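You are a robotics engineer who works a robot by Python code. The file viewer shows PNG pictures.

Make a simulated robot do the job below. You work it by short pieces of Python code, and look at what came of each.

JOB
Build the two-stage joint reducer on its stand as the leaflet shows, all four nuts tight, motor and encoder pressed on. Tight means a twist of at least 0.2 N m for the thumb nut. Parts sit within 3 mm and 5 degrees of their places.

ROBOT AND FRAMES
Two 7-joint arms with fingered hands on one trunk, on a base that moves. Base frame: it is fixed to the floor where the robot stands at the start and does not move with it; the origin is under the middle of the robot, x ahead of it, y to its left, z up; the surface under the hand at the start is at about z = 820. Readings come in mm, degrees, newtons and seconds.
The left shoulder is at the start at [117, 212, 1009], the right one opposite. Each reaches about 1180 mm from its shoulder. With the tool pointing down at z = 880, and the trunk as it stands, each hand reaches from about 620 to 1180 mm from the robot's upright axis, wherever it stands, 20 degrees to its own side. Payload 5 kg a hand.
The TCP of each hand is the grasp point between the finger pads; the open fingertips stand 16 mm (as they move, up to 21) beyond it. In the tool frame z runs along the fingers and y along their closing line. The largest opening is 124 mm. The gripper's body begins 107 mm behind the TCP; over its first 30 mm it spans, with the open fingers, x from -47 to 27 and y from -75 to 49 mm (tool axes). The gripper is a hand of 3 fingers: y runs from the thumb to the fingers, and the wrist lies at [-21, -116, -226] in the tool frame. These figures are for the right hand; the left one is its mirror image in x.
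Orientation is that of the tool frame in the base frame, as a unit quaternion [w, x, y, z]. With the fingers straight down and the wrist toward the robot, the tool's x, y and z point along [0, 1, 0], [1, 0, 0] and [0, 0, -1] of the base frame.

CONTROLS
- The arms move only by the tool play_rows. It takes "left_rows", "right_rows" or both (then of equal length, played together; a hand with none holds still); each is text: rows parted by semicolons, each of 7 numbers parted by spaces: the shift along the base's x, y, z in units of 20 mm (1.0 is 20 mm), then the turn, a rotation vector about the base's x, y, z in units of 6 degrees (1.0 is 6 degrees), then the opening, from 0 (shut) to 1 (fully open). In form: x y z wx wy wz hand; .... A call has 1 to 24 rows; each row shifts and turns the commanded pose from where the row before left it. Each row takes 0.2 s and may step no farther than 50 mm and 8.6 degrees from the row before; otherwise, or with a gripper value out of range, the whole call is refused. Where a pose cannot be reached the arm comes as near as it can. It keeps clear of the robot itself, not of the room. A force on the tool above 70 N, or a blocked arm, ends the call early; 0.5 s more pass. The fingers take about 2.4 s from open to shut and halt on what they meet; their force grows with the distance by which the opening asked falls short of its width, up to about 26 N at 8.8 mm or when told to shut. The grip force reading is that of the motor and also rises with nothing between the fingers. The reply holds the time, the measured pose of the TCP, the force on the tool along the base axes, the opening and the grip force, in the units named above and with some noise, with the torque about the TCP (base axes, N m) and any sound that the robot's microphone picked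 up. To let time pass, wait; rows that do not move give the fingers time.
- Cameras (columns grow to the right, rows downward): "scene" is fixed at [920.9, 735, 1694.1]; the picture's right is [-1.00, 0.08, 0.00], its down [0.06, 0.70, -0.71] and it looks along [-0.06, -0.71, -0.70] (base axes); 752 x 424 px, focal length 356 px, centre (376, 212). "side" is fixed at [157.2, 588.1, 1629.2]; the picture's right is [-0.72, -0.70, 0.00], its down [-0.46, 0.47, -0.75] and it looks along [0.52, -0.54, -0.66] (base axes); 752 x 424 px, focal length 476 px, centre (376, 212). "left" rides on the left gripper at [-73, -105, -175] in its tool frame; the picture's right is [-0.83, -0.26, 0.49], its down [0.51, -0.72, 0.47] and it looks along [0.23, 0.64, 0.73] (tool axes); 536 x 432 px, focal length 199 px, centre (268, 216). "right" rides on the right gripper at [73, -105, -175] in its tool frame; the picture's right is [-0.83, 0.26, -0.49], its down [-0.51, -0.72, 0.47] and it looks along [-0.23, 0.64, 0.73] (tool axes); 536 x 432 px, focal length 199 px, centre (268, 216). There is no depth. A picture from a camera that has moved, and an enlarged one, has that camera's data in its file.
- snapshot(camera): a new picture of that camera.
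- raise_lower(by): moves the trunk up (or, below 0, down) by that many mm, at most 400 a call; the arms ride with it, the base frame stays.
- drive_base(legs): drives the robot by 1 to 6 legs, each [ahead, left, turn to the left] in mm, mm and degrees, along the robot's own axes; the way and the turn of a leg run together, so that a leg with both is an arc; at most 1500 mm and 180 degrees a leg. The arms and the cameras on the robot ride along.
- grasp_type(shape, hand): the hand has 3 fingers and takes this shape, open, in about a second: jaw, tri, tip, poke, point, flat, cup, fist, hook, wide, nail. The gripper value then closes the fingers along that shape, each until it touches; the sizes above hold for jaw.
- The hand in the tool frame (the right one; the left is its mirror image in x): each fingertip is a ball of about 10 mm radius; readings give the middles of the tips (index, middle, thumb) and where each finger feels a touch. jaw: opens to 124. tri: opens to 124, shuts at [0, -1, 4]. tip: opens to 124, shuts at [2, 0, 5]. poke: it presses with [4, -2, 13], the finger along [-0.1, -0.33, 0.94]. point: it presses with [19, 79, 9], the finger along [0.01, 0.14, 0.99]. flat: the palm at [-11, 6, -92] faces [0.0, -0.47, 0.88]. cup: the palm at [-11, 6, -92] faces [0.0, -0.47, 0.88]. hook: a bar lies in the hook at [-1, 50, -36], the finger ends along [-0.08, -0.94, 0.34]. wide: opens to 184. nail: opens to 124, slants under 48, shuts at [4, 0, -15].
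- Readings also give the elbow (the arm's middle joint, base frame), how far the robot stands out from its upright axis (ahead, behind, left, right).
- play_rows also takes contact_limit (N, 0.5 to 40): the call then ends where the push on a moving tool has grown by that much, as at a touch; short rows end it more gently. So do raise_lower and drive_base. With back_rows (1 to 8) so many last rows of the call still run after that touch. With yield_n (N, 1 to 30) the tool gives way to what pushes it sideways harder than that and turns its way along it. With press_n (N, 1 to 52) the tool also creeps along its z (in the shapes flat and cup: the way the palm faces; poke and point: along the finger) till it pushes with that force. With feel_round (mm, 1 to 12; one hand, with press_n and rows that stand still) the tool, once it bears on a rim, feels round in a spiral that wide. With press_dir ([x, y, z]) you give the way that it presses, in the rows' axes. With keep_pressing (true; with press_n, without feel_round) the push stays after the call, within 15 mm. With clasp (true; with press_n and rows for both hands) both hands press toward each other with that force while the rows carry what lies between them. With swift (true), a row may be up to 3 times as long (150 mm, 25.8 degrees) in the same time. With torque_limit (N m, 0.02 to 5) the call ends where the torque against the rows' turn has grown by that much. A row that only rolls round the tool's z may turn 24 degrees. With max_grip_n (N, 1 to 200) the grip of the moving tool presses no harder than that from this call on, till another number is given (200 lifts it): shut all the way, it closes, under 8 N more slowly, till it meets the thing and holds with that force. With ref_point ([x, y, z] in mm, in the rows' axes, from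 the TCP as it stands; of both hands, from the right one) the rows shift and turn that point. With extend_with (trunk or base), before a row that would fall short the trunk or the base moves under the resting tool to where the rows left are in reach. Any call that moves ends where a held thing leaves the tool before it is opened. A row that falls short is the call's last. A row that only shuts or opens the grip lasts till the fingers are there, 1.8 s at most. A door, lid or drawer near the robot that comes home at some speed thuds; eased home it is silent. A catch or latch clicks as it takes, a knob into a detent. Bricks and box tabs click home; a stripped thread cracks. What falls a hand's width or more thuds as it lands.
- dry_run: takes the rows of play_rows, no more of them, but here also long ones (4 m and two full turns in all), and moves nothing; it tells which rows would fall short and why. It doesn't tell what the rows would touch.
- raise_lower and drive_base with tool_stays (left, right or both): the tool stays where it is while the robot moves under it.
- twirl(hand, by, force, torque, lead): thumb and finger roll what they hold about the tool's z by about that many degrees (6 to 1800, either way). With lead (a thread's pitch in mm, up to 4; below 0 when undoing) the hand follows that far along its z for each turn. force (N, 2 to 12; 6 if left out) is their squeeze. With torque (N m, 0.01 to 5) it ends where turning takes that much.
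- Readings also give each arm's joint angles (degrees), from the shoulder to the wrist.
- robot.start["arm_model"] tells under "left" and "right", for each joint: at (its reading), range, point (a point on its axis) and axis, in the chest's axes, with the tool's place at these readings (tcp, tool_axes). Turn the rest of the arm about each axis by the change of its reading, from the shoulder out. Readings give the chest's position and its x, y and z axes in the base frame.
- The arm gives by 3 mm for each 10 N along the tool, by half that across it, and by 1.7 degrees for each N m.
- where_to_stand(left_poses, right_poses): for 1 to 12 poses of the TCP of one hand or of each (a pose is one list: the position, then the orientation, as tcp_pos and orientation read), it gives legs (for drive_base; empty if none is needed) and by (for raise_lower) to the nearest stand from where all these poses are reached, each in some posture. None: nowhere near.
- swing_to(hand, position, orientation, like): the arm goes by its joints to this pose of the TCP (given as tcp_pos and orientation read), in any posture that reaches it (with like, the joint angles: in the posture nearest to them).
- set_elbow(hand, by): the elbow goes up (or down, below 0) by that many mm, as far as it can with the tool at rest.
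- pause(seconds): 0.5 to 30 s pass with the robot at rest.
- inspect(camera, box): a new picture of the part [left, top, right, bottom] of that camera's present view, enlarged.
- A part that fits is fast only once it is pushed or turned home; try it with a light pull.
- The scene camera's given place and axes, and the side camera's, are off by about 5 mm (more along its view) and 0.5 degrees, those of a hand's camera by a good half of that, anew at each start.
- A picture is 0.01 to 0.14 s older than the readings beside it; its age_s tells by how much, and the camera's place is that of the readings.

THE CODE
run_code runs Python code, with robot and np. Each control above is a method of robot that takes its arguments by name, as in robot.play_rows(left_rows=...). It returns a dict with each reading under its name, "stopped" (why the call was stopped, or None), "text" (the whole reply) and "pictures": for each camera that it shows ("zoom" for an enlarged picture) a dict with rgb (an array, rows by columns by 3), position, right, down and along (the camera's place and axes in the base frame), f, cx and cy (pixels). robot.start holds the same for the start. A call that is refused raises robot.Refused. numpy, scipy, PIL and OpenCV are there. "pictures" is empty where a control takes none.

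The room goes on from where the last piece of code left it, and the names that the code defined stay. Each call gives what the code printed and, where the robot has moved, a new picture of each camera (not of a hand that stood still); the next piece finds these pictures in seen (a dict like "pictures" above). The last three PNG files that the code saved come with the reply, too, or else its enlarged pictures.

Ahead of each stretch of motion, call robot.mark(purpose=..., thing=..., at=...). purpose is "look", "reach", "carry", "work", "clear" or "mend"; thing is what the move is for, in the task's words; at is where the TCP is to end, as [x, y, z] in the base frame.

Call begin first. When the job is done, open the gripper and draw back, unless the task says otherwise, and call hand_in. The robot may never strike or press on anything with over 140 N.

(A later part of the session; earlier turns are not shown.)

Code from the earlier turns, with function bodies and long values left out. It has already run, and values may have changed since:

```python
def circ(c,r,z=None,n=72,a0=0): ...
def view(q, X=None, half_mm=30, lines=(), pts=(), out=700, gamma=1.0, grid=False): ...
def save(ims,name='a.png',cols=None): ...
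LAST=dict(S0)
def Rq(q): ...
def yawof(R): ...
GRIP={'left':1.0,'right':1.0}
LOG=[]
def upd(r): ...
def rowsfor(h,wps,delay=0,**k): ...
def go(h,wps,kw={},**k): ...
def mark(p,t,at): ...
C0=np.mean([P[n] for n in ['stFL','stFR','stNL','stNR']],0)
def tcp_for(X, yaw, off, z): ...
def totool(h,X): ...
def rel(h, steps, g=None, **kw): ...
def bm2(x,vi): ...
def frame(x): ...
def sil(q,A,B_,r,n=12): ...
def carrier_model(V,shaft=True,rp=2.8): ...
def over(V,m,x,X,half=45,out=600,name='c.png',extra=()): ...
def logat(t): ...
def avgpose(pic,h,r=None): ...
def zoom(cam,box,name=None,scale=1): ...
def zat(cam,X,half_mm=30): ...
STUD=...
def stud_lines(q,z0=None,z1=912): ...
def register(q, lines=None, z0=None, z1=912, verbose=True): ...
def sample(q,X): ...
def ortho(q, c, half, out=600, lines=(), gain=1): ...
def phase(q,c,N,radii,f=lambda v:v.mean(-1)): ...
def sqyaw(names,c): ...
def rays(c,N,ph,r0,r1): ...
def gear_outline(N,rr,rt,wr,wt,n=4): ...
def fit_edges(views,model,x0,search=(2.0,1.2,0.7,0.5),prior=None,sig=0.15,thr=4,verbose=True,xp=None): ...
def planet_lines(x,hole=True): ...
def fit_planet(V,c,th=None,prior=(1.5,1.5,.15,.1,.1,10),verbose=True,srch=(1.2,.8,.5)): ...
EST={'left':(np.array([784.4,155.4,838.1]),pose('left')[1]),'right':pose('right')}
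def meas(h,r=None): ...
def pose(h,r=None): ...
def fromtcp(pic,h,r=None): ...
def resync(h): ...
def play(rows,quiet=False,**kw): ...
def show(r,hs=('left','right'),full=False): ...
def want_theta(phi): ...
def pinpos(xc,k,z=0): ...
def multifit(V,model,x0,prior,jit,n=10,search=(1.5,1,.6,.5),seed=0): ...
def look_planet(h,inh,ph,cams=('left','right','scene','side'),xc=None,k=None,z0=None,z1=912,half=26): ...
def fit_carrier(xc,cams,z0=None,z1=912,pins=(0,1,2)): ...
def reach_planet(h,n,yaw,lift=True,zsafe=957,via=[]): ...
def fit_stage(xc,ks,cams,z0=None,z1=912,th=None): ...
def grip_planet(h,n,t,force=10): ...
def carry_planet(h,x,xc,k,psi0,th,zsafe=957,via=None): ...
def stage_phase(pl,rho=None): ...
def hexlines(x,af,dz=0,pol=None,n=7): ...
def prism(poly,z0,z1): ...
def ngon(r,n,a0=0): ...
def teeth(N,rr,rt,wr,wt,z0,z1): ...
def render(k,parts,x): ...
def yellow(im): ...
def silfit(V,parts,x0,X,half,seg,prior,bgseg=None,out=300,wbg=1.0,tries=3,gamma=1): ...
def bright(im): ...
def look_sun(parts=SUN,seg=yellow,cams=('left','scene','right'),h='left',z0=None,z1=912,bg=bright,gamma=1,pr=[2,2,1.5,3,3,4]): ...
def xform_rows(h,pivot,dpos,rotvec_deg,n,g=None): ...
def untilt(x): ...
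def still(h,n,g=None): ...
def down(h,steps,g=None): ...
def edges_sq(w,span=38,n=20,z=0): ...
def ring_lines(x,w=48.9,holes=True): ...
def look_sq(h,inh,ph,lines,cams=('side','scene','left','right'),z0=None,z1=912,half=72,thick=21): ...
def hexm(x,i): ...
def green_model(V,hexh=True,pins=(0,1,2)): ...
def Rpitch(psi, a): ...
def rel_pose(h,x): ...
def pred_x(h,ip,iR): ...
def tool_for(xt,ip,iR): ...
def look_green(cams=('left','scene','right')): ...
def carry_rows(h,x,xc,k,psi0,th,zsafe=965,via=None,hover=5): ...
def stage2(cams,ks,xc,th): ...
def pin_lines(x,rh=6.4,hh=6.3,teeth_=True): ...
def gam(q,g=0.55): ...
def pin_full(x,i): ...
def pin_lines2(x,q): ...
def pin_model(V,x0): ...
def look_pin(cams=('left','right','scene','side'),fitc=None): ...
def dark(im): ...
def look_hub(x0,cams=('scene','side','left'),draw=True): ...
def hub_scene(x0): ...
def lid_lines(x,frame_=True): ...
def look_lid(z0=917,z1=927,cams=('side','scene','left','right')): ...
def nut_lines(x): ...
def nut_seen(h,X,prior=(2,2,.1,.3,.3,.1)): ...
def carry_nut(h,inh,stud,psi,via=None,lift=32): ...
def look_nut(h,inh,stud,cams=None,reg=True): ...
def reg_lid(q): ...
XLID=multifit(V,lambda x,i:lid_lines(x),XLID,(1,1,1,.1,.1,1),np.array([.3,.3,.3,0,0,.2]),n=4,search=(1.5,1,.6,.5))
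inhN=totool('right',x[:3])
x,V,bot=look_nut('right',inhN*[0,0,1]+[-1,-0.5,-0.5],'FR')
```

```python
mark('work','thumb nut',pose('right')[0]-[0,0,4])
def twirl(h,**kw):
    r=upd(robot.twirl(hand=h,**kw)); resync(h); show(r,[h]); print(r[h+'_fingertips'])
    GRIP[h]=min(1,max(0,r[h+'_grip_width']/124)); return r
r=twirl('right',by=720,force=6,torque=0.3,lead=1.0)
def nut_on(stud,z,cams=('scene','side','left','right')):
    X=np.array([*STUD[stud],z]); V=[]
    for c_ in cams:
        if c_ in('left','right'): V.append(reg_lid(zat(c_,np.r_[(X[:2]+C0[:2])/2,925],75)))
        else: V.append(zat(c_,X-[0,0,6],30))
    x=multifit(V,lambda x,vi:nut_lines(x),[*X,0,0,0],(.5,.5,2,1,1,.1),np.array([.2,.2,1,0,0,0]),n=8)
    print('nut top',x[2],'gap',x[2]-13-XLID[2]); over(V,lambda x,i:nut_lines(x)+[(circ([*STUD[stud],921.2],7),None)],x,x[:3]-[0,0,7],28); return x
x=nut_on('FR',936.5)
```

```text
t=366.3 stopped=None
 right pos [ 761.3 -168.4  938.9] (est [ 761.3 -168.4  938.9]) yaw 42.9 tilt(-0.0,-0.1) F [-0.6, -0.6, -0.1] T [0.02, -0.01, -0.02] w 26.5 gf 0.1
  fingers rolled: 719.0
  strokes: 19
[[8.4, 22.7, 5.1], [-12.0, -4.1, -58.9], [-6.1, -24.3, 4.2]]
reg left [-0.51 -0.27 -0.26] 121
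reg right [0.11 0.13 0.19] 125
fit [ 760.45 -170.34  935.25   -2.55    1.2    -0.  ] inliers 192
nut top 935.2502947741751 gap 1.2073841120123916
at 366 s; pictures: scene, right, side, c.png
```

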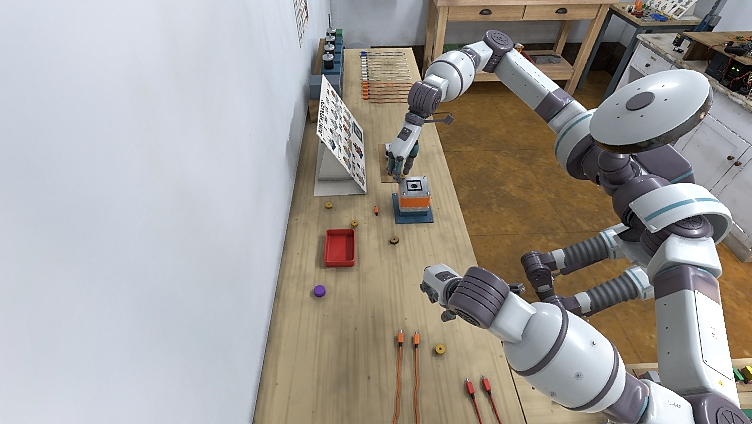

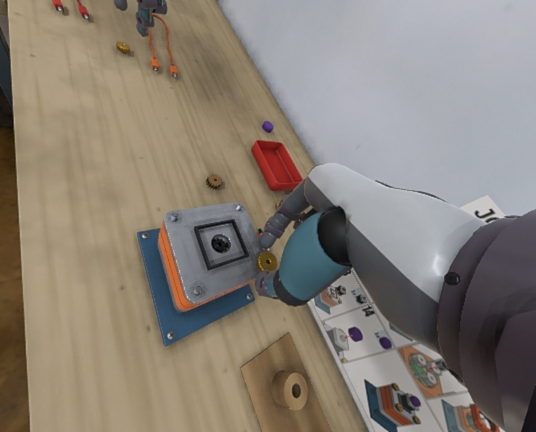

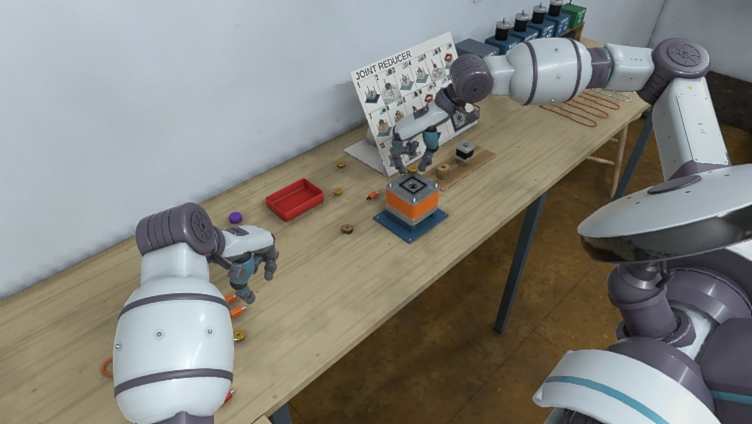

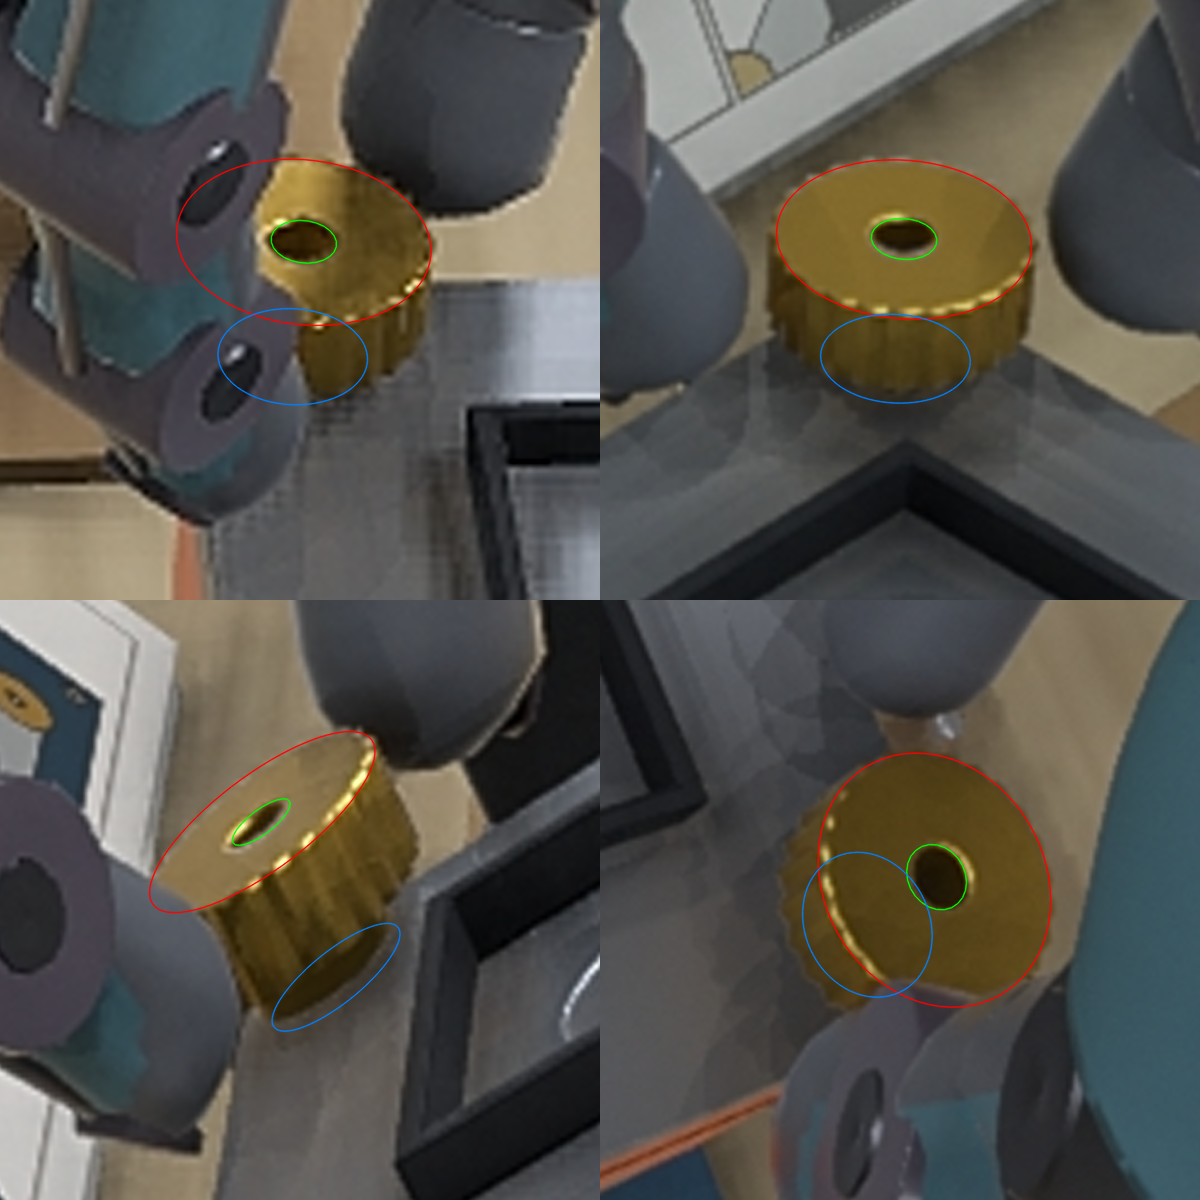

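```python
r=twirl('right',by=900,force=6,torque=0.3,lead=0.5)
print(r['text'][-900:])
x=nut_on('FR',934.3)
```

```text
t=467.9 stopped=it turns too hard, or the strokes slip, at about 0.24 N m
 right pos [ 760.1 -168.   949.6] (est [ 760.1 -168.   949.6]) yaw 62.8 tilt(-0.1,0.0) F [0.2, 1.3, 0.0] T [-0.01, 0.04, -0.02] w 42.7 gf 0.3
  fingers rolled: 894.0
  strokes: 27
[[0.1, 31.0, 5.1], [-12.0, -5.6, -55.9], [0.3, -31.8, 3.3]]
.7, 30.1, 5.1], [13.3, -4.5, -57.2], [0.2, -31.8, 1.8]]
left_joint angles: [121.6, 64.5, -62.5, 99.5, 110.9, -79.7, -34.2]
left_elbow: [352.2, 628.9, 995.5]
right_tcp_pos: [760.1, -168.0, 949.6]
right_orientation: [-0.001, 0.235, 0.972, 0.0]
right_ft_force: [0.2, 1.3, 0.0]
right_ft_torque: [-0.01, 0.04, -0.02]
right_grip_width: 42.7
right_finger_force: 0.3
right_shape: tip
right_fingertips: [[0.1, 31.0, 5.1], [-12.0, -5.6, -55.9], [0.3, -31.8, 3.3]]
right_joint angles: [-17.2, 127.6, 65.6, 102.2, 122.7, -53.6, -22.1]
right_elbow: [391.8, -568.2, 1172.9]
trunk travel left (down, up): [-203.0, 360.0]
robot x, y, heading: [-0.1, 1.8, -0.1]
stands out: [811.0, 304.0, 718.0, 663.0]
chest position: [101.6, 0.1, 1026.4]
chest axes: [[0.7678, 0.0, -0.6407], [0.0, 1.0, 0.0], [0.6407, 0.0, 0.7678]]
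fingers rolled: 894.0
strokes: 27
stopped: it turns too hard, or the strokes slip, at about 0.24 N m
reg left [-0.6  -0.23 -0.22] 113
reg right [-0.13 -0.02 -1.03] 131
fit [ 760.36 -170.54  934.11   -1.08    0.63   -0.  ] inliers 178
nut top 934.1112994240815 gap 0.06838876191875443
at 468 s; pictures: scene, right, side, c.png
```

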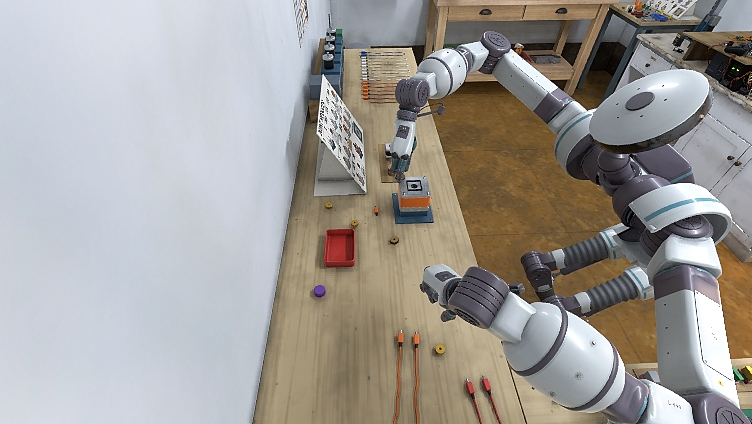

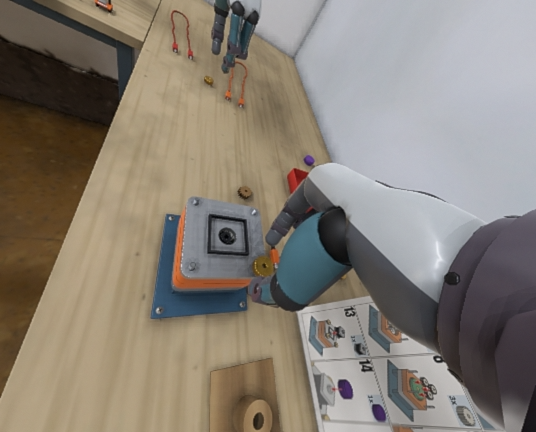

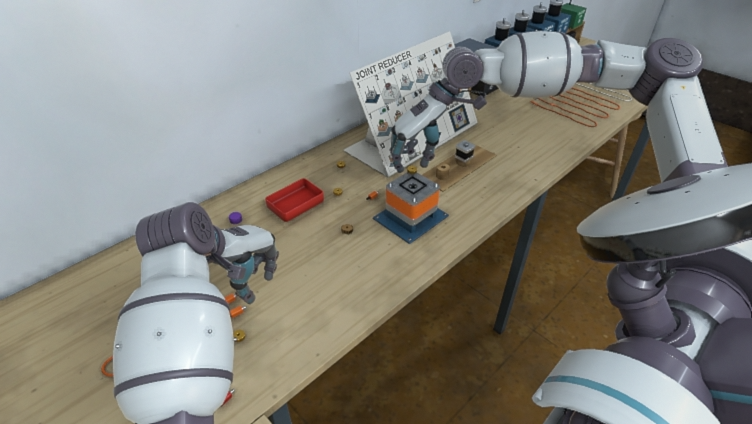

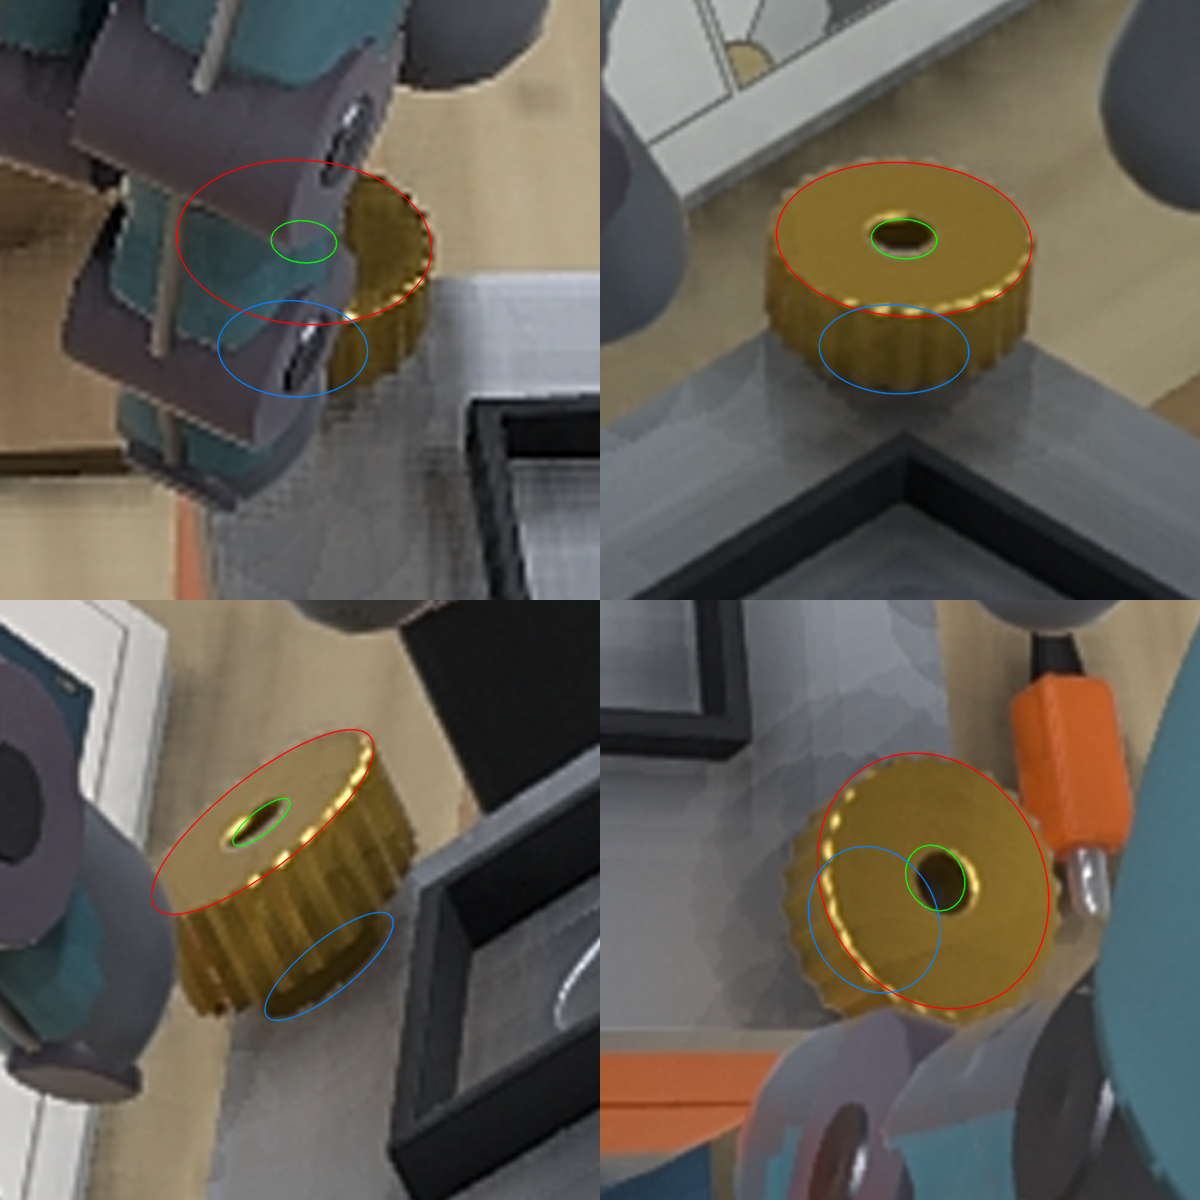

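```python
s=STUD['FR']; Rg=Rpitch(56,-2.0); tG=np.array([*s,934.1])-Rg.apply([0.3,-0.8,3.0]); print(tG)
mark('work','thumb nut',tG)
r=go('right',[(tG+[0,0,5],Rg,0.30),(tG,Rg,0.28)],vmax=5,acc=4,vend=2,rad=2,kw=dict(contact_limit=3))
x=nut_seen('right',np.array([*s,934.1]))
r=play({'right':still('right',3,0)},max_grip_n=200); print(LAST['right_fingertips'])
```

```text
[ 761.38 -170.2   937.13]
t=469.7 stopped=stopped in row 4 (right hand): the force on the tool changed by as much as was asked; the commanded pose now lies on the row's line, as far along as the tool got
 right pos [ 760.8 -170.9  936.3] (est [ 760.8 -170.9  936.3]) yaw 55.7 tilt(1.2,1.7) F [-0.6, 0.1, 0.5] T [0.01, 0.02, 0.01] w 35.7 gf 0.0
  stopped in row 4 (right hand): the force on the tool changed by as much as was asked; the commanded pose now lies on the row's line, as far along as the tool got
fit [ 761.47 -171.67  934.1     0.2    -0.02   -0.  ] inliers 78
seen [-0.98 -0.34  2.19] BA [0.22 0.13 2.21] [[1.3, 27.2, 4.6], [-12.9, -4.3, -55.9], [0.0, -27.3, 2.7]]
t=472.3 stopped=None
 right pos [ 757.8 -169.2  936.9] (est [ 759.75 -170.31  936.51]) yaw 56.0 tilt(1.0,1.7) F [-7.0, 0.0, 1.1] T [-0.02, 0.07, 0.06] w 14.6 gf 26.0
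  right_mean force: [-1.14, -2.5, 1.58]
  right_touch: [[2.3, 11.0, 3.5], None, [-1.6, -12.2, 3.9]]
[[2.9, 13.5, 2.5], [-12.0, -3.7, -68.9], [-2.1, -15.1, 3.2]]
at 472 s; pictures: scene, right, side, c.png
```

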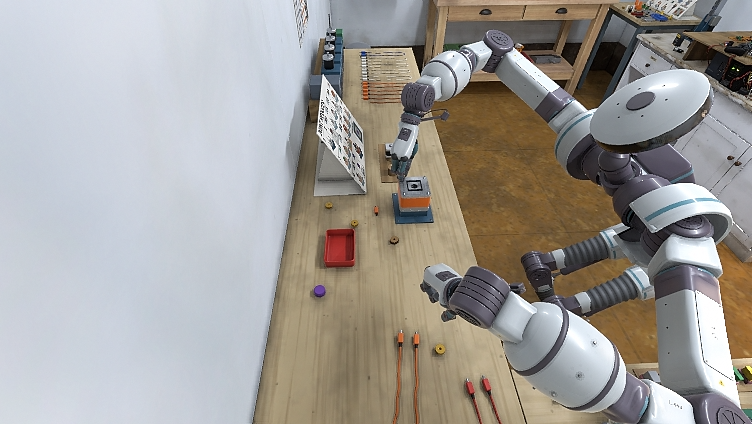

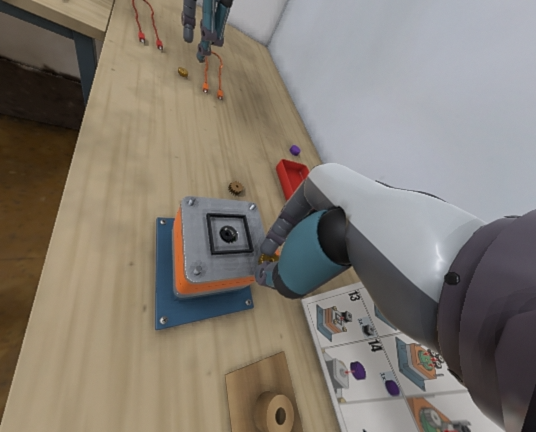

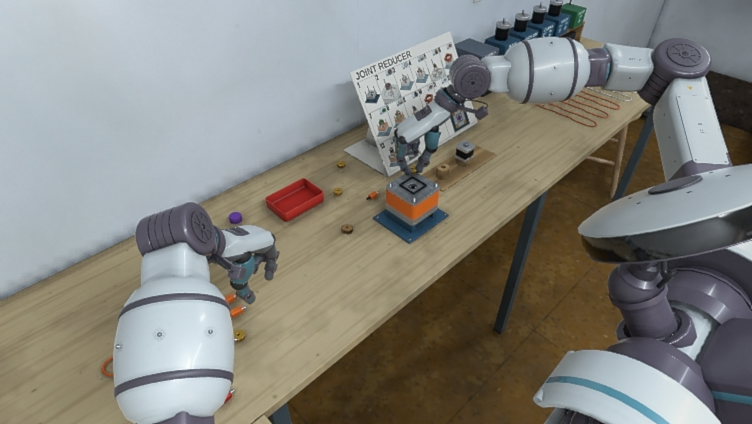

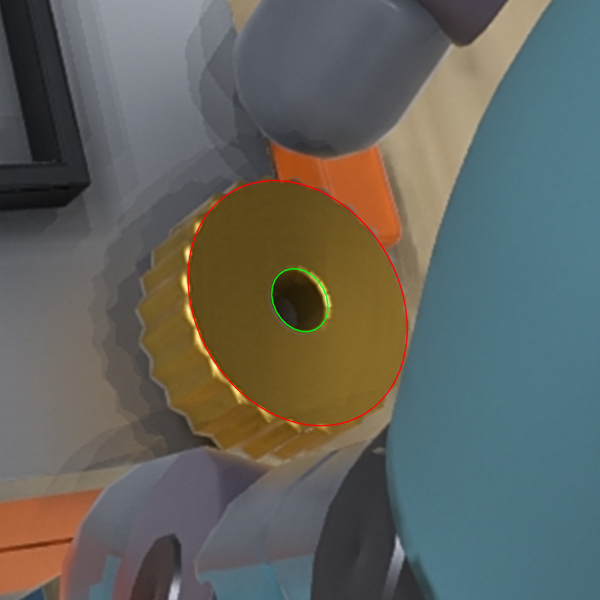

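```python
def tq(h,s,r=None):
    r=r or LAST; p=np.array(r[h+'_tcp_pos']); F=np.array(r[h+'_ft_force']); T=np.array(r[h+'_ft_torque'])
    return (T+np.cross((p-np.array([*s,p[2]]))/1000,F))[2]
EST['right']=(tG.copy()+[-0.6,-0.5,-0.6],Rg)
rows=xform_rows('right',[*s,934],[0,0,0],[0,0,-21],7,g=0)
r=play({'right':rows},torque_limit=0.28); print(LAST['right_fingertips'],tq('right',s))
k1=zat('left',[*s,930],22); k2=zat('side',[*s,930],22); save([view(q,[*s,930],25,out=600)[0] for q in (k1,k2)],'c.png',2)
```

```text
t=474.1 stopped=None
 right pos [ 756.6 -165.5  941.1] (est [ 756.6 -165.5  941.1]) yaw 35.1 tilt(1.5,1.3) F [-15.1, 5.5, 4.9] T [0.04, 0.13, 0.11] w 12.1 gf 25.8
  right_touch: [[-2.3, 11.6, 13.0], None, [0.3, -6.1, 7.8]]
[[5.1, 10.4, 2.4], [-12.2, -2.3, -70.7], [4.0, -8.8, 2.4]] 0.1643711058807477
at 474 s; pictures: scene, right, side, c.png
```

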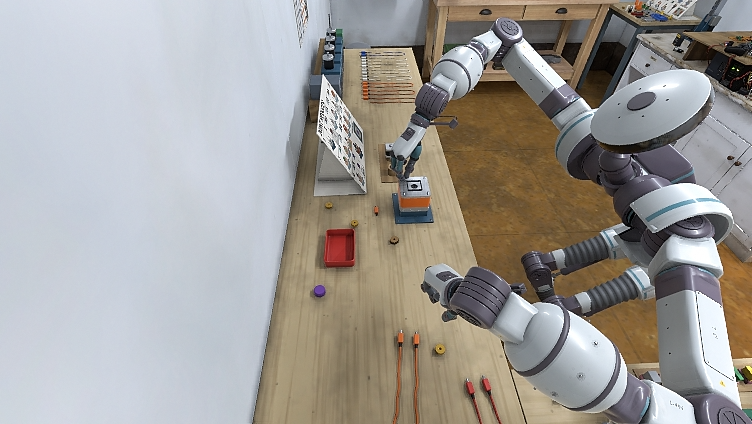

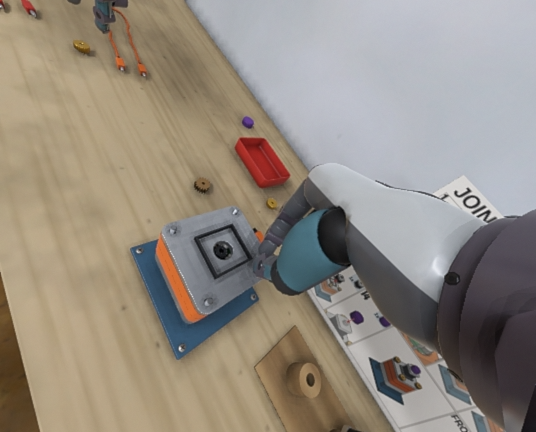

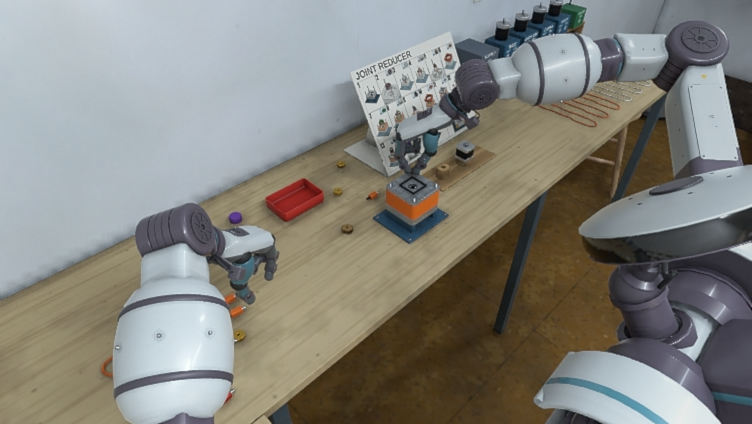

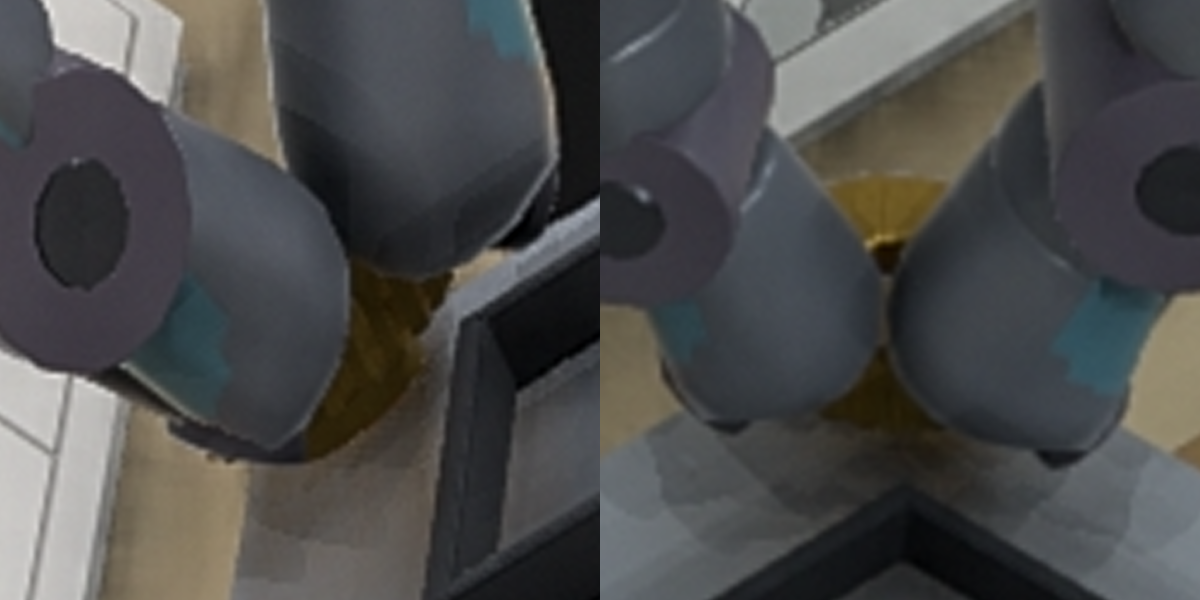

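```python
X=np.array([*STUD['FR'],930])
qs=[zat(c,X,45) for c in ('scene','side','right','left')]
from PIL import Image
W=max(q['rgb'].shape[1] for q in qs); H=max(q['rgb'].shape[0] for q in qs)
im=Image.new('RGB',(2*W,2*H))
for i,q in enumerate(qs): im.paste(Image.fromarray(q['rgb']),((i%2)*W,(i//2)*H))
im.save('/tmp/a.png'); print(im.size)
```

```text
(1504, 864)
at 474 s; pictures: a.png
```

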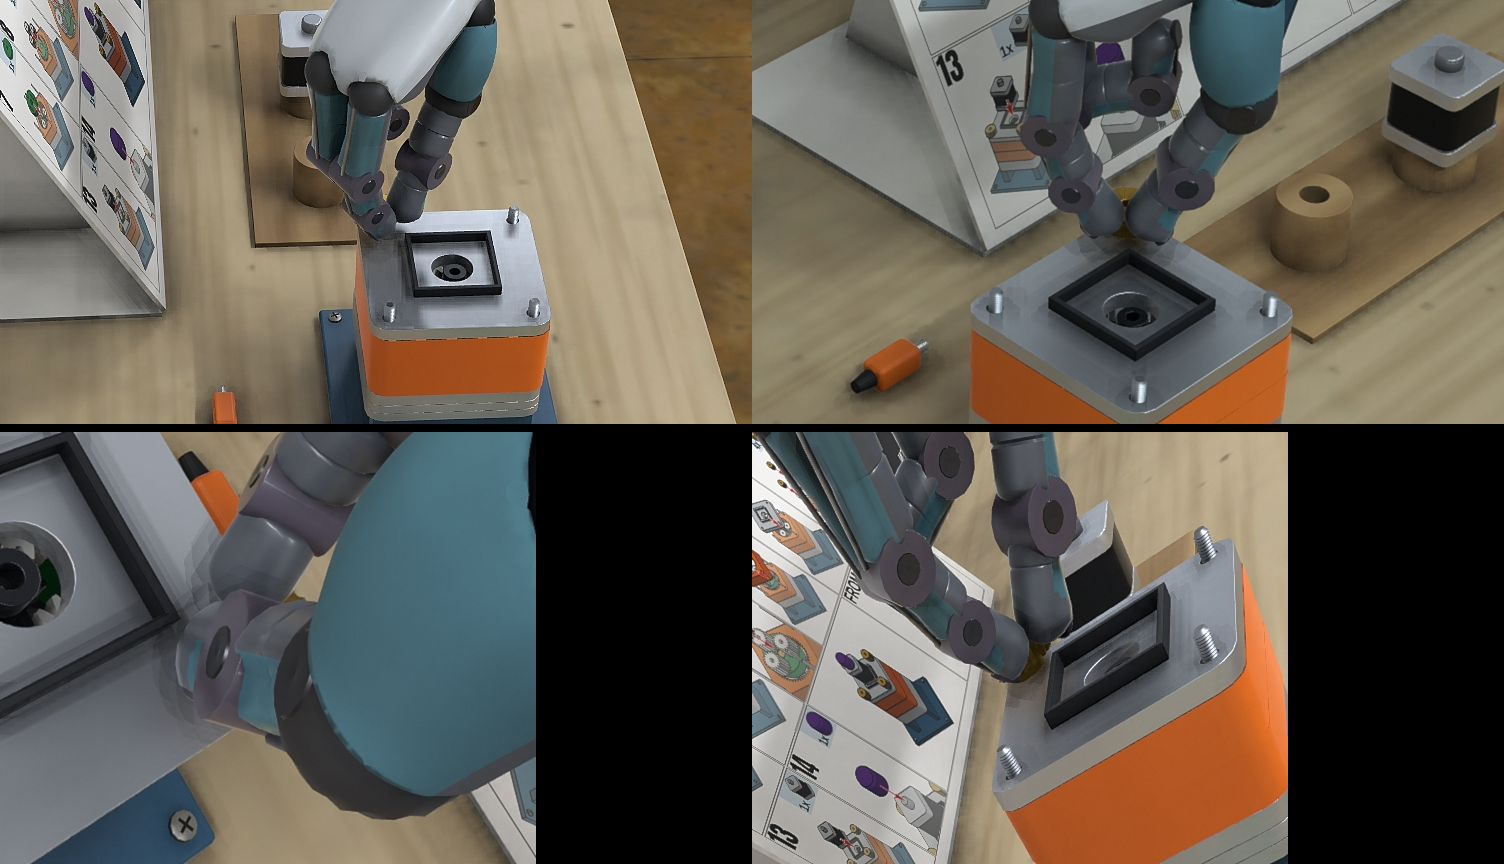

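```python
for i,r in enumerate(LOG[-14:]):
    ex=[ln for ln in r['text'].split('\n') if not any(ln.startswith(k) for k in ('time_s','left_','right_tcp','right_ori','right_ft','right_grip','right_finger','right_shape','right_joint','right_elbow','trunk','robot x','stands','chest','right joints'))]
    print(r['time_s'],r['stopped'],r['right_tcp_pos'],round(yawof(Rq(r['right_orientation'])),1),r['right_ft_force'],r['right_ft_torque'],r['right_grip_width'],r['right_finger_force'],r['right_fingertips'],ex, 'tq %.3f'%tq('right',STUD['FR'],r))
print(EST['right'][0], yawof(EST['right'][1]))
```

```text
312.5 None [722.5, -130.2, 947.7] -1.9 [-0.3, 0.3, -1.6] [-0.02, -0.01, 0.01] 98.0 13.6 [[-0.4, 56.6, 6.5], [-12.7, -3.6, -70.7], [1.6, -57.4, 3.8]] ['right_mean force: [0.36, 0.05, -2.39]', 'right_touch: [[-0.1, 49.0, 5.4], -, [1.2, -49.2, 5.2]]'] tq 0.011
313.7 None [724.2, -131.4, 942.8] -1.3 [0.3, -0.3, -2.6] [-0.02, 0.03, -0.04] 98.3 14.0 [[-0.4, 56.6, 6.5], [-12.8, -2.6, -71.5], [1.6, -57.4, 3.8]] ['right_touch: [[0.2, 49.0, 5.6], -, [1.0, -49.1, 5.3]]'] tq -0.041
316.2 None [725.8, -129.9, 924.9] -1.8 [-0.1, 0.4, -0.7] [-0.03, 0.08, 0.0] 98.4 14.5 [[0.0, 54.5, 6.1], [-12.8, -2.6, -71.5], [0.1, -56.3, 4.5]] ['right_touch: [[0.0, 48.8, 5.8], -, [-0.1, -49.4, 4.9]]'] tq -0.010
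317.3 None [725.8, -129.9, 925.1] -1.8 [-0.4, -0.1, -0.2] [0.0, 0.01, -0.02] 105.2 0.1 [[-0.1, 58.7, 6.2], [-13.3, -2.9, -70.3], [-0.2, -60.1, 4.3]] ['right_mean force: [-0.21, 0.1, 0.08]'] tq -0.000
320.2 None [648.3, -316.7, 838.7] 42.9 [0.7, 0.4, -0.2] [0.02, 0.0, 0.0] 38.3 0.0 [[1.4, 24.9, 5.0], [-12.3, -4.4, -58.3], [0.1, -27.8, 1.9]] [] tq 0.057
322.0 None [649.5, -315.7, 835.9] 42.9 [0.3, 0.6, 1.1] [0.01, -0.05, 0.0] 26.4 9.2 [[1.8, 18.9, 4.7], [-11.3, -4.0, -70.1], [0.5, -20.7, 2.1]] ['right_mean force: [0.35, 0.18, 1.21]', 'right_touch: [[1.1, 14.4, 5.4], -, [-0.8, -11.9, 3.4]]'] tq -0.023
324.6 None [760.0, -166.1, 949.6] 42.9 [0.4, 0.2, -0.6] [0.0, 0.0, 0.0] 22.0 3.7 [[2.0, 19.7, 5.8], [-11.5, -3.3, -67.7], [-0.3, -21.2, 2.9]] ['right_touch: [[-1.3, 12.5, 5.1], -, [-1.1, -11.7, 5.4]]'] tq -0.002
325.6 None [760.6, -169.8, 949.2] 42.9 [-0.2, -0.2, -1.1] [-0.02, 0.0, 0.01] 22.0 3.6 [[2.0, 19.7, 5.8], [-11.5, -3.3, -67.7], [-0.3, -21.2, 2.9]] ['right_touch: [[-0.9, 11.9, 4.9], -, [-1.1, -12.0, 5.5]]'] tq 0.010
328.3 stopped in row 9 (right hand): the force on the tool changed by as much as was asked; the commanded pose now lies on the row's line, as far along as the tool got [761.0, -169.4, 942.9] 42.9 [1.0, -0.3, 0.7] [0.0, 0.01, -0.02] 21.9 4.7 [[2.0, 20.0, 5.0], [-11.5, -3.3, -67.7], [-0.3, -21.2, 2.9]] ['right_touch: [[-0.9, 11.9, 5.3], -, [-0.7, -12.0, 3.9]]', "stopped in row 9 (right hand): the force on the tool changed by as much as was asked; the commanded pose now lies on the row's line, as far along as the tool got"] tq -0.021
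366.3 None [761.3, -168.4, 938.9] 42.9 [-0.6, -0.6, -0.1] [0.02, -0.01, -0.02] 26.5 0.1 [[8.4, 22.7, 5.1], [-12.0, -4.1, -58.9], [-6.1, -24.3, 4.2]] ['fingers rolled: 719.0', 'strokes: 19'] tq -0.019
467.9 it turns too hard, or the strokes slip, at about 0.24 N m [760.1, -168.0, 949.6] 62.8 [0.2, 1.3, 0.0] [-0.01, 0.04, -0.02] 42.7 0.3 [[0.1, 31.0, 5.1], [-12.0, -5.6, -55.9], [0.3, -31.8, 3.3]] ['fingers rolled: 894.0', 'strokes: 27', 'stopped: it turns too hard, or the strokes slip, at about 0.24 N m'] tq -0.021
469.7 stopped in row 4 (right hand): the force on the tool changed by as much as was asked; the commanded pose now lies on the row's line, as far along as the tool got [760.8, -170.9, 936.3] 55.7 [-0.6, 0.1, 0.5] [0.01, 0.02, 0.01] 35.7 0.0 [[1.3, 27.2, 4.6], [-12.9, -4.3, -55.9], [0.0, -27.3, 2.7]] ["stopped in row 4 (right hand): the force on the tool changed by as much as was asked; the commanded pose now lies on the row's line, as far along as the tool got"] tq 0.010
472.3 None [757.8, -169.2, 936.9] 56.0 [-7.0, 0.0, 1.1] [-0.02, 0.07, 0.06] 14.6 26.0 [[2.9, 13.5, 2.5], [-12.0, -3.7, -68.9], [-2.1, -15.1, 3.2]] ['right_mean force: [-1.14, -2.5, 1.58]', 'right_touch: [[2.3, 11.0, 3.5], -, [-1.6, -12.2, 3.9]]'] tq 0.070
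474.1 None [756.6, -165.5, 941.1] 35.1 [-15.1, 5.5, 4.9] [0.04, 0.13, 0.11] 12.1 25.8 [[5.1, 10.4, 2.4], [-12.2, -2.3, -70.7], [4.0, -8.8, 2.4]] ['right_touch: [[-2.3, 11.6, 13.0], -, [0.3, -6.1, 7.8]]'] tq 0.164
[ 756.6 -165.5  941.1] 35.07154739701147
at 474 s; pictures: none, as the robot has not moved
```

```python
h='right'; s=STUD['FR']
mark('mend','thumb nut',[*s,954])
rows=still(h,1,0.33)+[[0,0,8/20,0,0,5/6,0.36],[0,0,9/20,0,0,8/6,0.42]]
r=play({h:rows},max_grip_n=18); resync(h)
print(r[h+'_fingertips'])
if r[h+'_tcp_pos'][2]>951:
    r=upd(robot.grasp_type(shape='jaw',hand=h)); GRIP[h]=1.0; resync(h); show(r,[h]); print(r[h+'_fingertips'])
x=nut_on('FR',934.1)
```

```text
t=477.7 stopped=None
 right pos [ 761.9 -169.5  953.2] (est [ 761.9 -169.5  953.2]) yaw 47.9 tilt(1.7,1.7) F [-0.1, -0.4, -0.9] T [0.03, 0.01, -0.02] w 48.9 gf 0.0
[[0.1, 35.6, 5.3], [-12.9, -5.2, -57.1], [0.4, -37.2, 4.8]]
t=478.6 stopped=None
 right pos [ 761.9 -169.5  953.3] (est [ 761.9 -169.5  953.3]) yaw 47.9 tilt(1.7,1.7) F [-1.1, -0.2, -0.3] T [0.03, 0.01, 0.02] w 111.4 gf 0.0
[[7.6, 70.1, 3.8], [-15.6, 63.9, 5.3], [-0.1, -71.0, 2.1]]
reg left [-0.24 -0.32 -0.61] 116
reg right [ 0.6   0.34 -1.37] 110
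fit [ 760.51 -170.66  934.02   -1.39    0.15   -0.  ] inliers 266
nut top 934.0229802938762 gap -0.019930368286509292
at 479 s; pictures: scene, right, side, c.png
```

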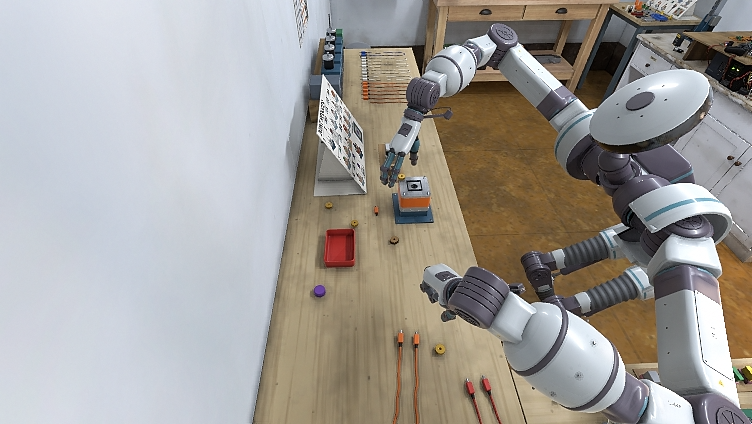

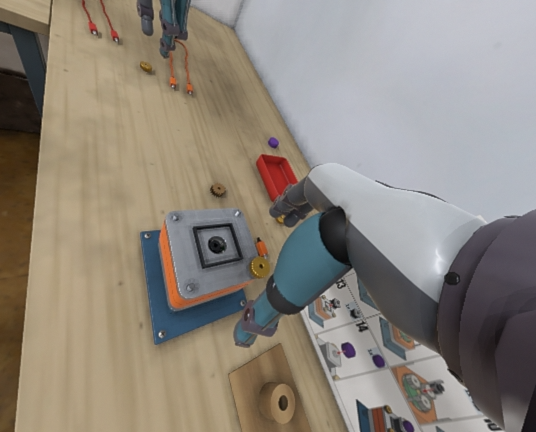

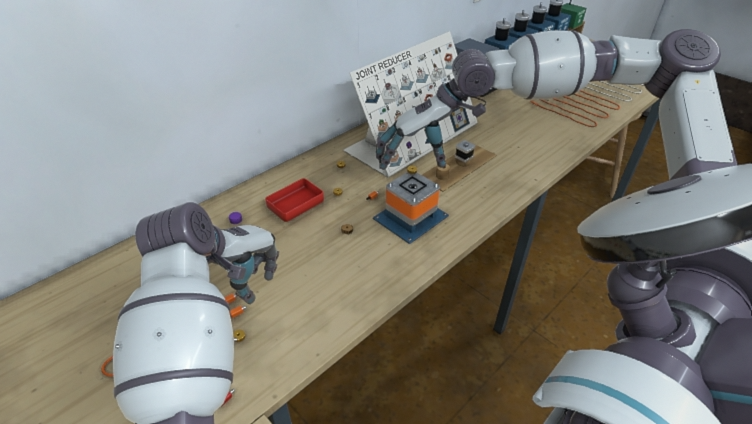

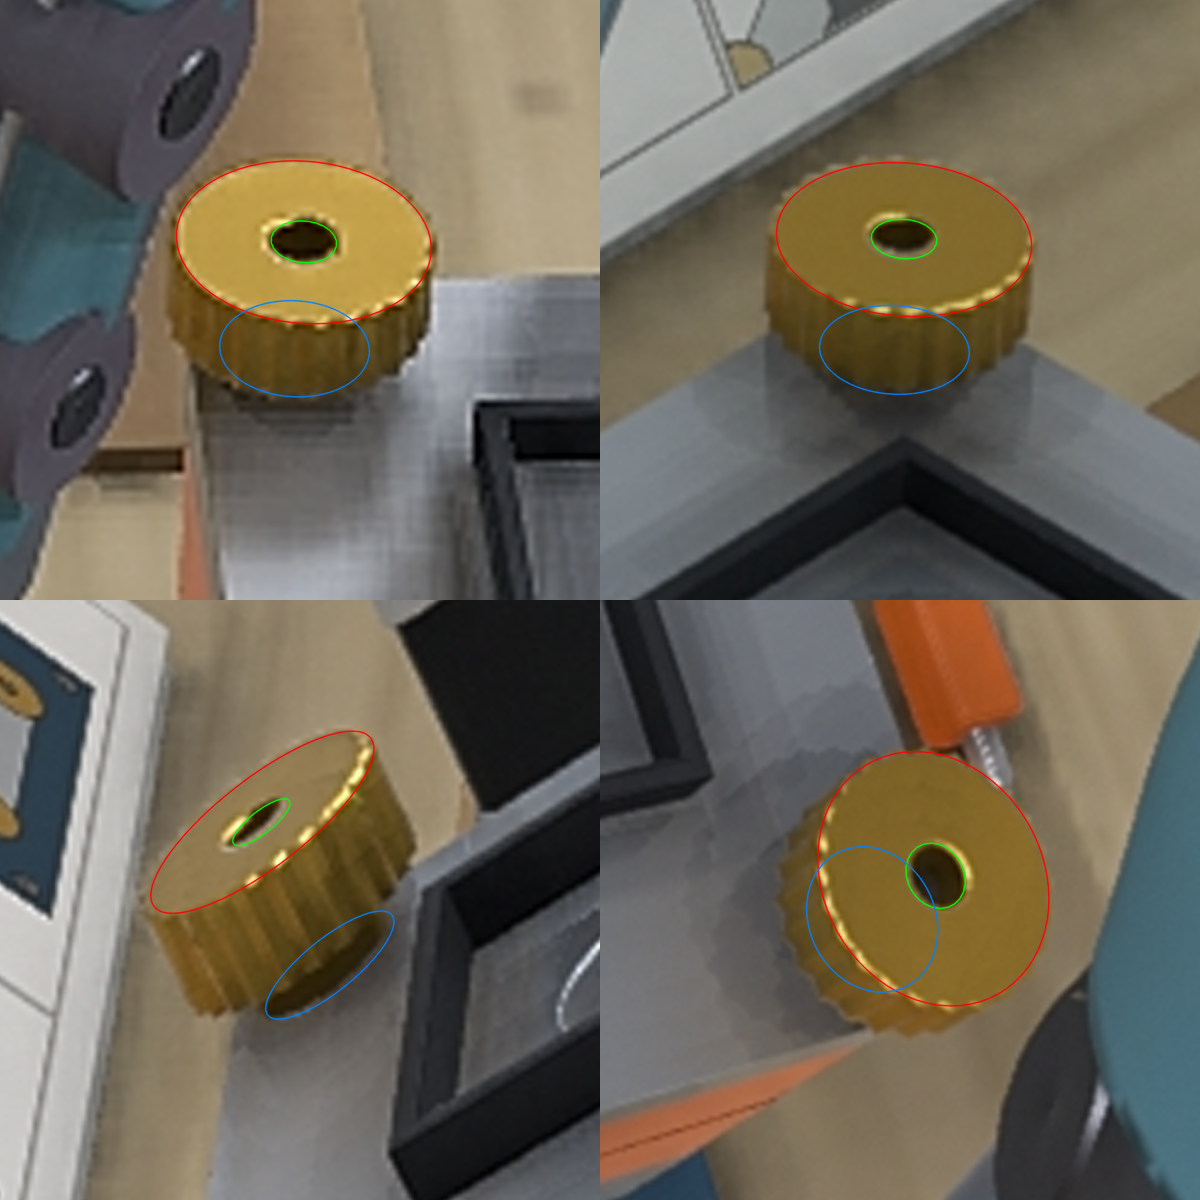

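```python
h='right'; s=STUD['FR']
t=tcp_for(s,48,(-3,1.0),937.3); print(t)
mark('work','thumb nut',t)
p,R=pose(h)
rows=rowsfor(h,[([t[0],t[1],951],None,0.6)],n=4,vmax=5,acc=5)+still(h,1,0.32)
r=play({h:rows}); print(r[h+'_fingertips'])
r=go(h,[(t,Rpitch(48,-2),0.32)],kw=dict(contact_limit=3),vmax=5,acc=5,vend=2); print(r[h+'_fingertips'])
print('nut in tool',totool(h,[*s,934.1]))
def pic4(X,half=35,cams=('scene','side','right','left'),name='/tmp/a.png',lines=()):
    save([view(zat(c,X,half),X,half,lines,out=500) for c in cams],name,2)
pic4(np.array([*s,932]))
```

```text
[ 757.84 -169.34  937.3 ]
t=481.7 stopped=None
 right pos [ 756.9 -169.6  951.3] (est [ 757.51 -169.43  951.11]) yaw 47.9 tilt(1.7,1.7) F [-0.4, 0.3, -0.6] T [0.0, 0.02, 0.0] w 39.6 gf 0.1
[[8.5, 28.5, 4.9], [-15.8, 29.2, 5.4], [0.2, -31.3, 3.2]]
t=482.9 stopped=None
 right pos [ 756.4 -169.3  937.1] (est [ 757.34 -169.33  937.23]) yaw 48.0 tilt(1.1,1.7) F [0.1, 0.9, 0.6] T [0.04, 0.01, -0.02] w 40.3 gf 0.0
[[8.0, 28.8, 4.5], [-15.8, 29.2, 5.4], [0.7, -29.7, 2.7]]
nut in tool [-3.39  1.22  3.17]
at 484 s; pictures: scene, right, side, a.png
```

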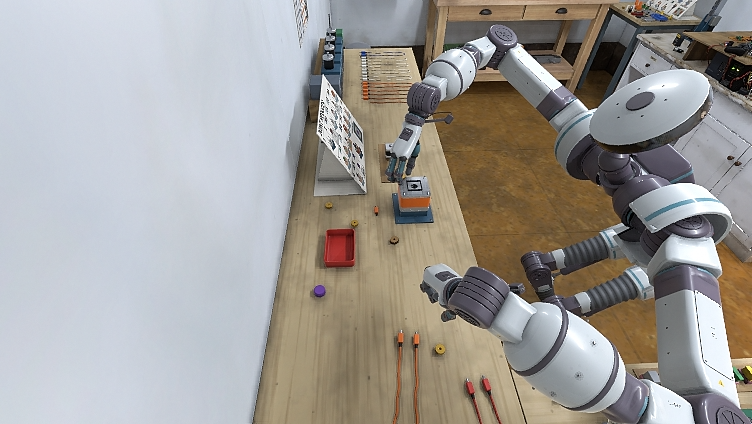

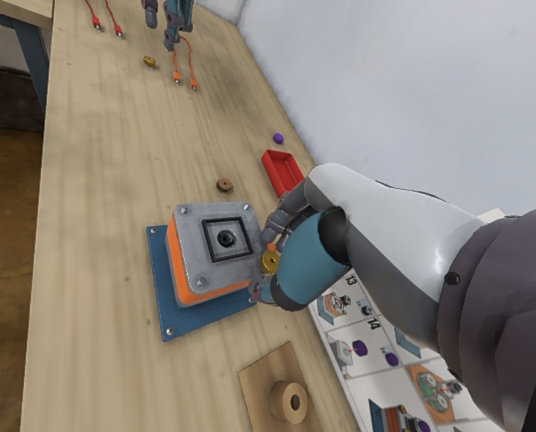

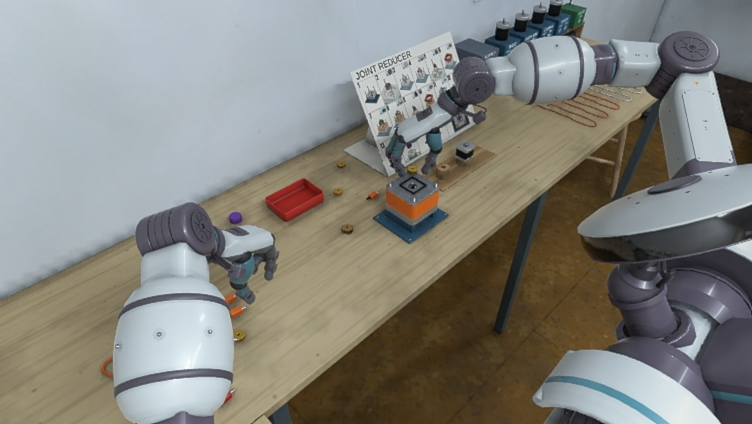

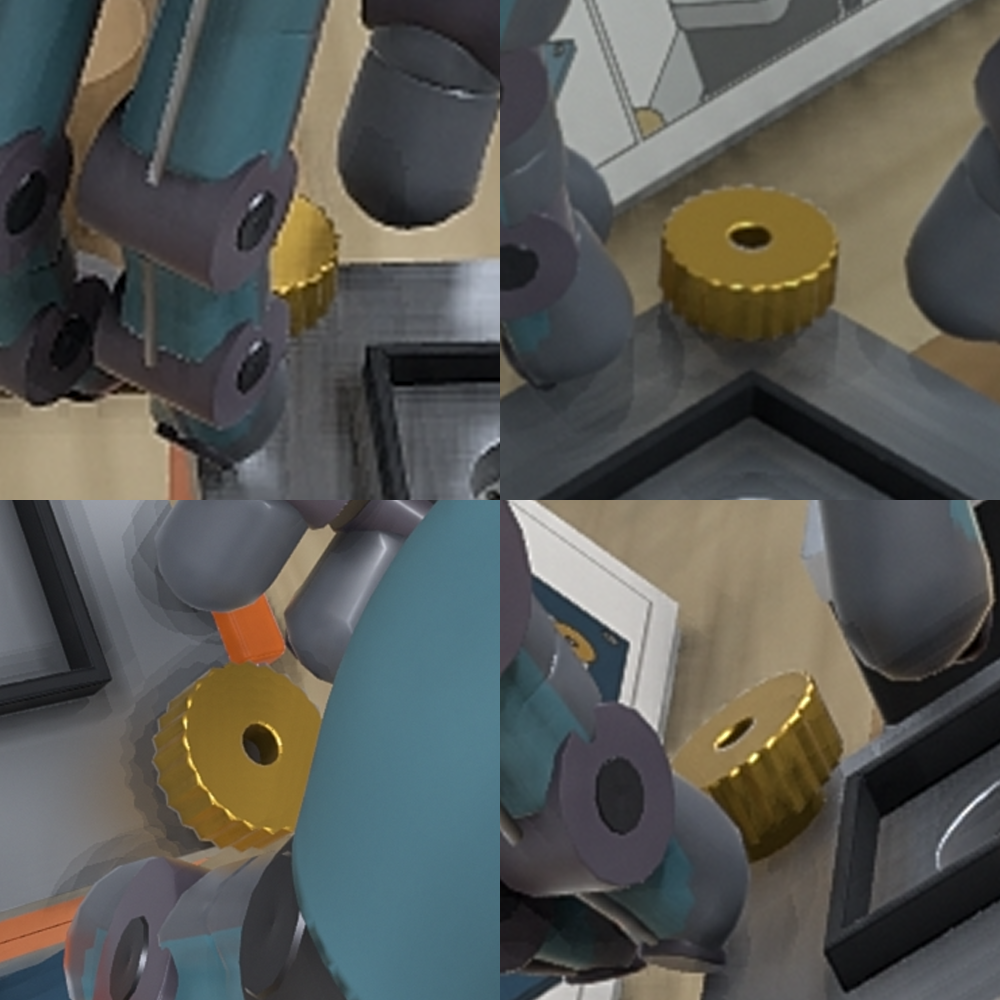

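```python
h='right'; s=STUD['FR']; Xn=np.array([*s,932.])
before=zat('side',Xn,25)
r=play({h:still(h,1,0.0)},max_grip_n=18); print(r[h+'_fingertips'],'tq',tq(h,s))
p,R=pose(h)
if np.linalg.norm(r[h+'_ft_force'])<6:
    rows=xform_rows(h,[*s,p[2]],[0,0,0],[0,0,-16],8)
    r=play({h:rows},torque_limit=0.28); print(r[h+'_fingertips'],'tq',tq(h,s))
after=zat('side',Xn,25)
save([view(before,Xn,22,out=600),view(after,Xn,22,out=600)],'/tmp/a.png')
```

```text
t=485.6 stopped=None
 right pos [ 756.4 -169.4  938.4] (est [ 757.01 -169.35  937.64]) yaw 48.1 tilt(1.3,1.8) F [-1.9, 2.4, 13.6] T [0.56, -0.17, 0.0] w 6.9 gf 9.4
  right_mean force: [1.74, -0.38, 2.74]
[[9.2, 12.4, 6.4], [-16.2, 15.1, 5.9], [0.7, -16.9, 4.0]] tq -0.008119930646443962
at 486 s; pictures: scene, right, side, a.png
```

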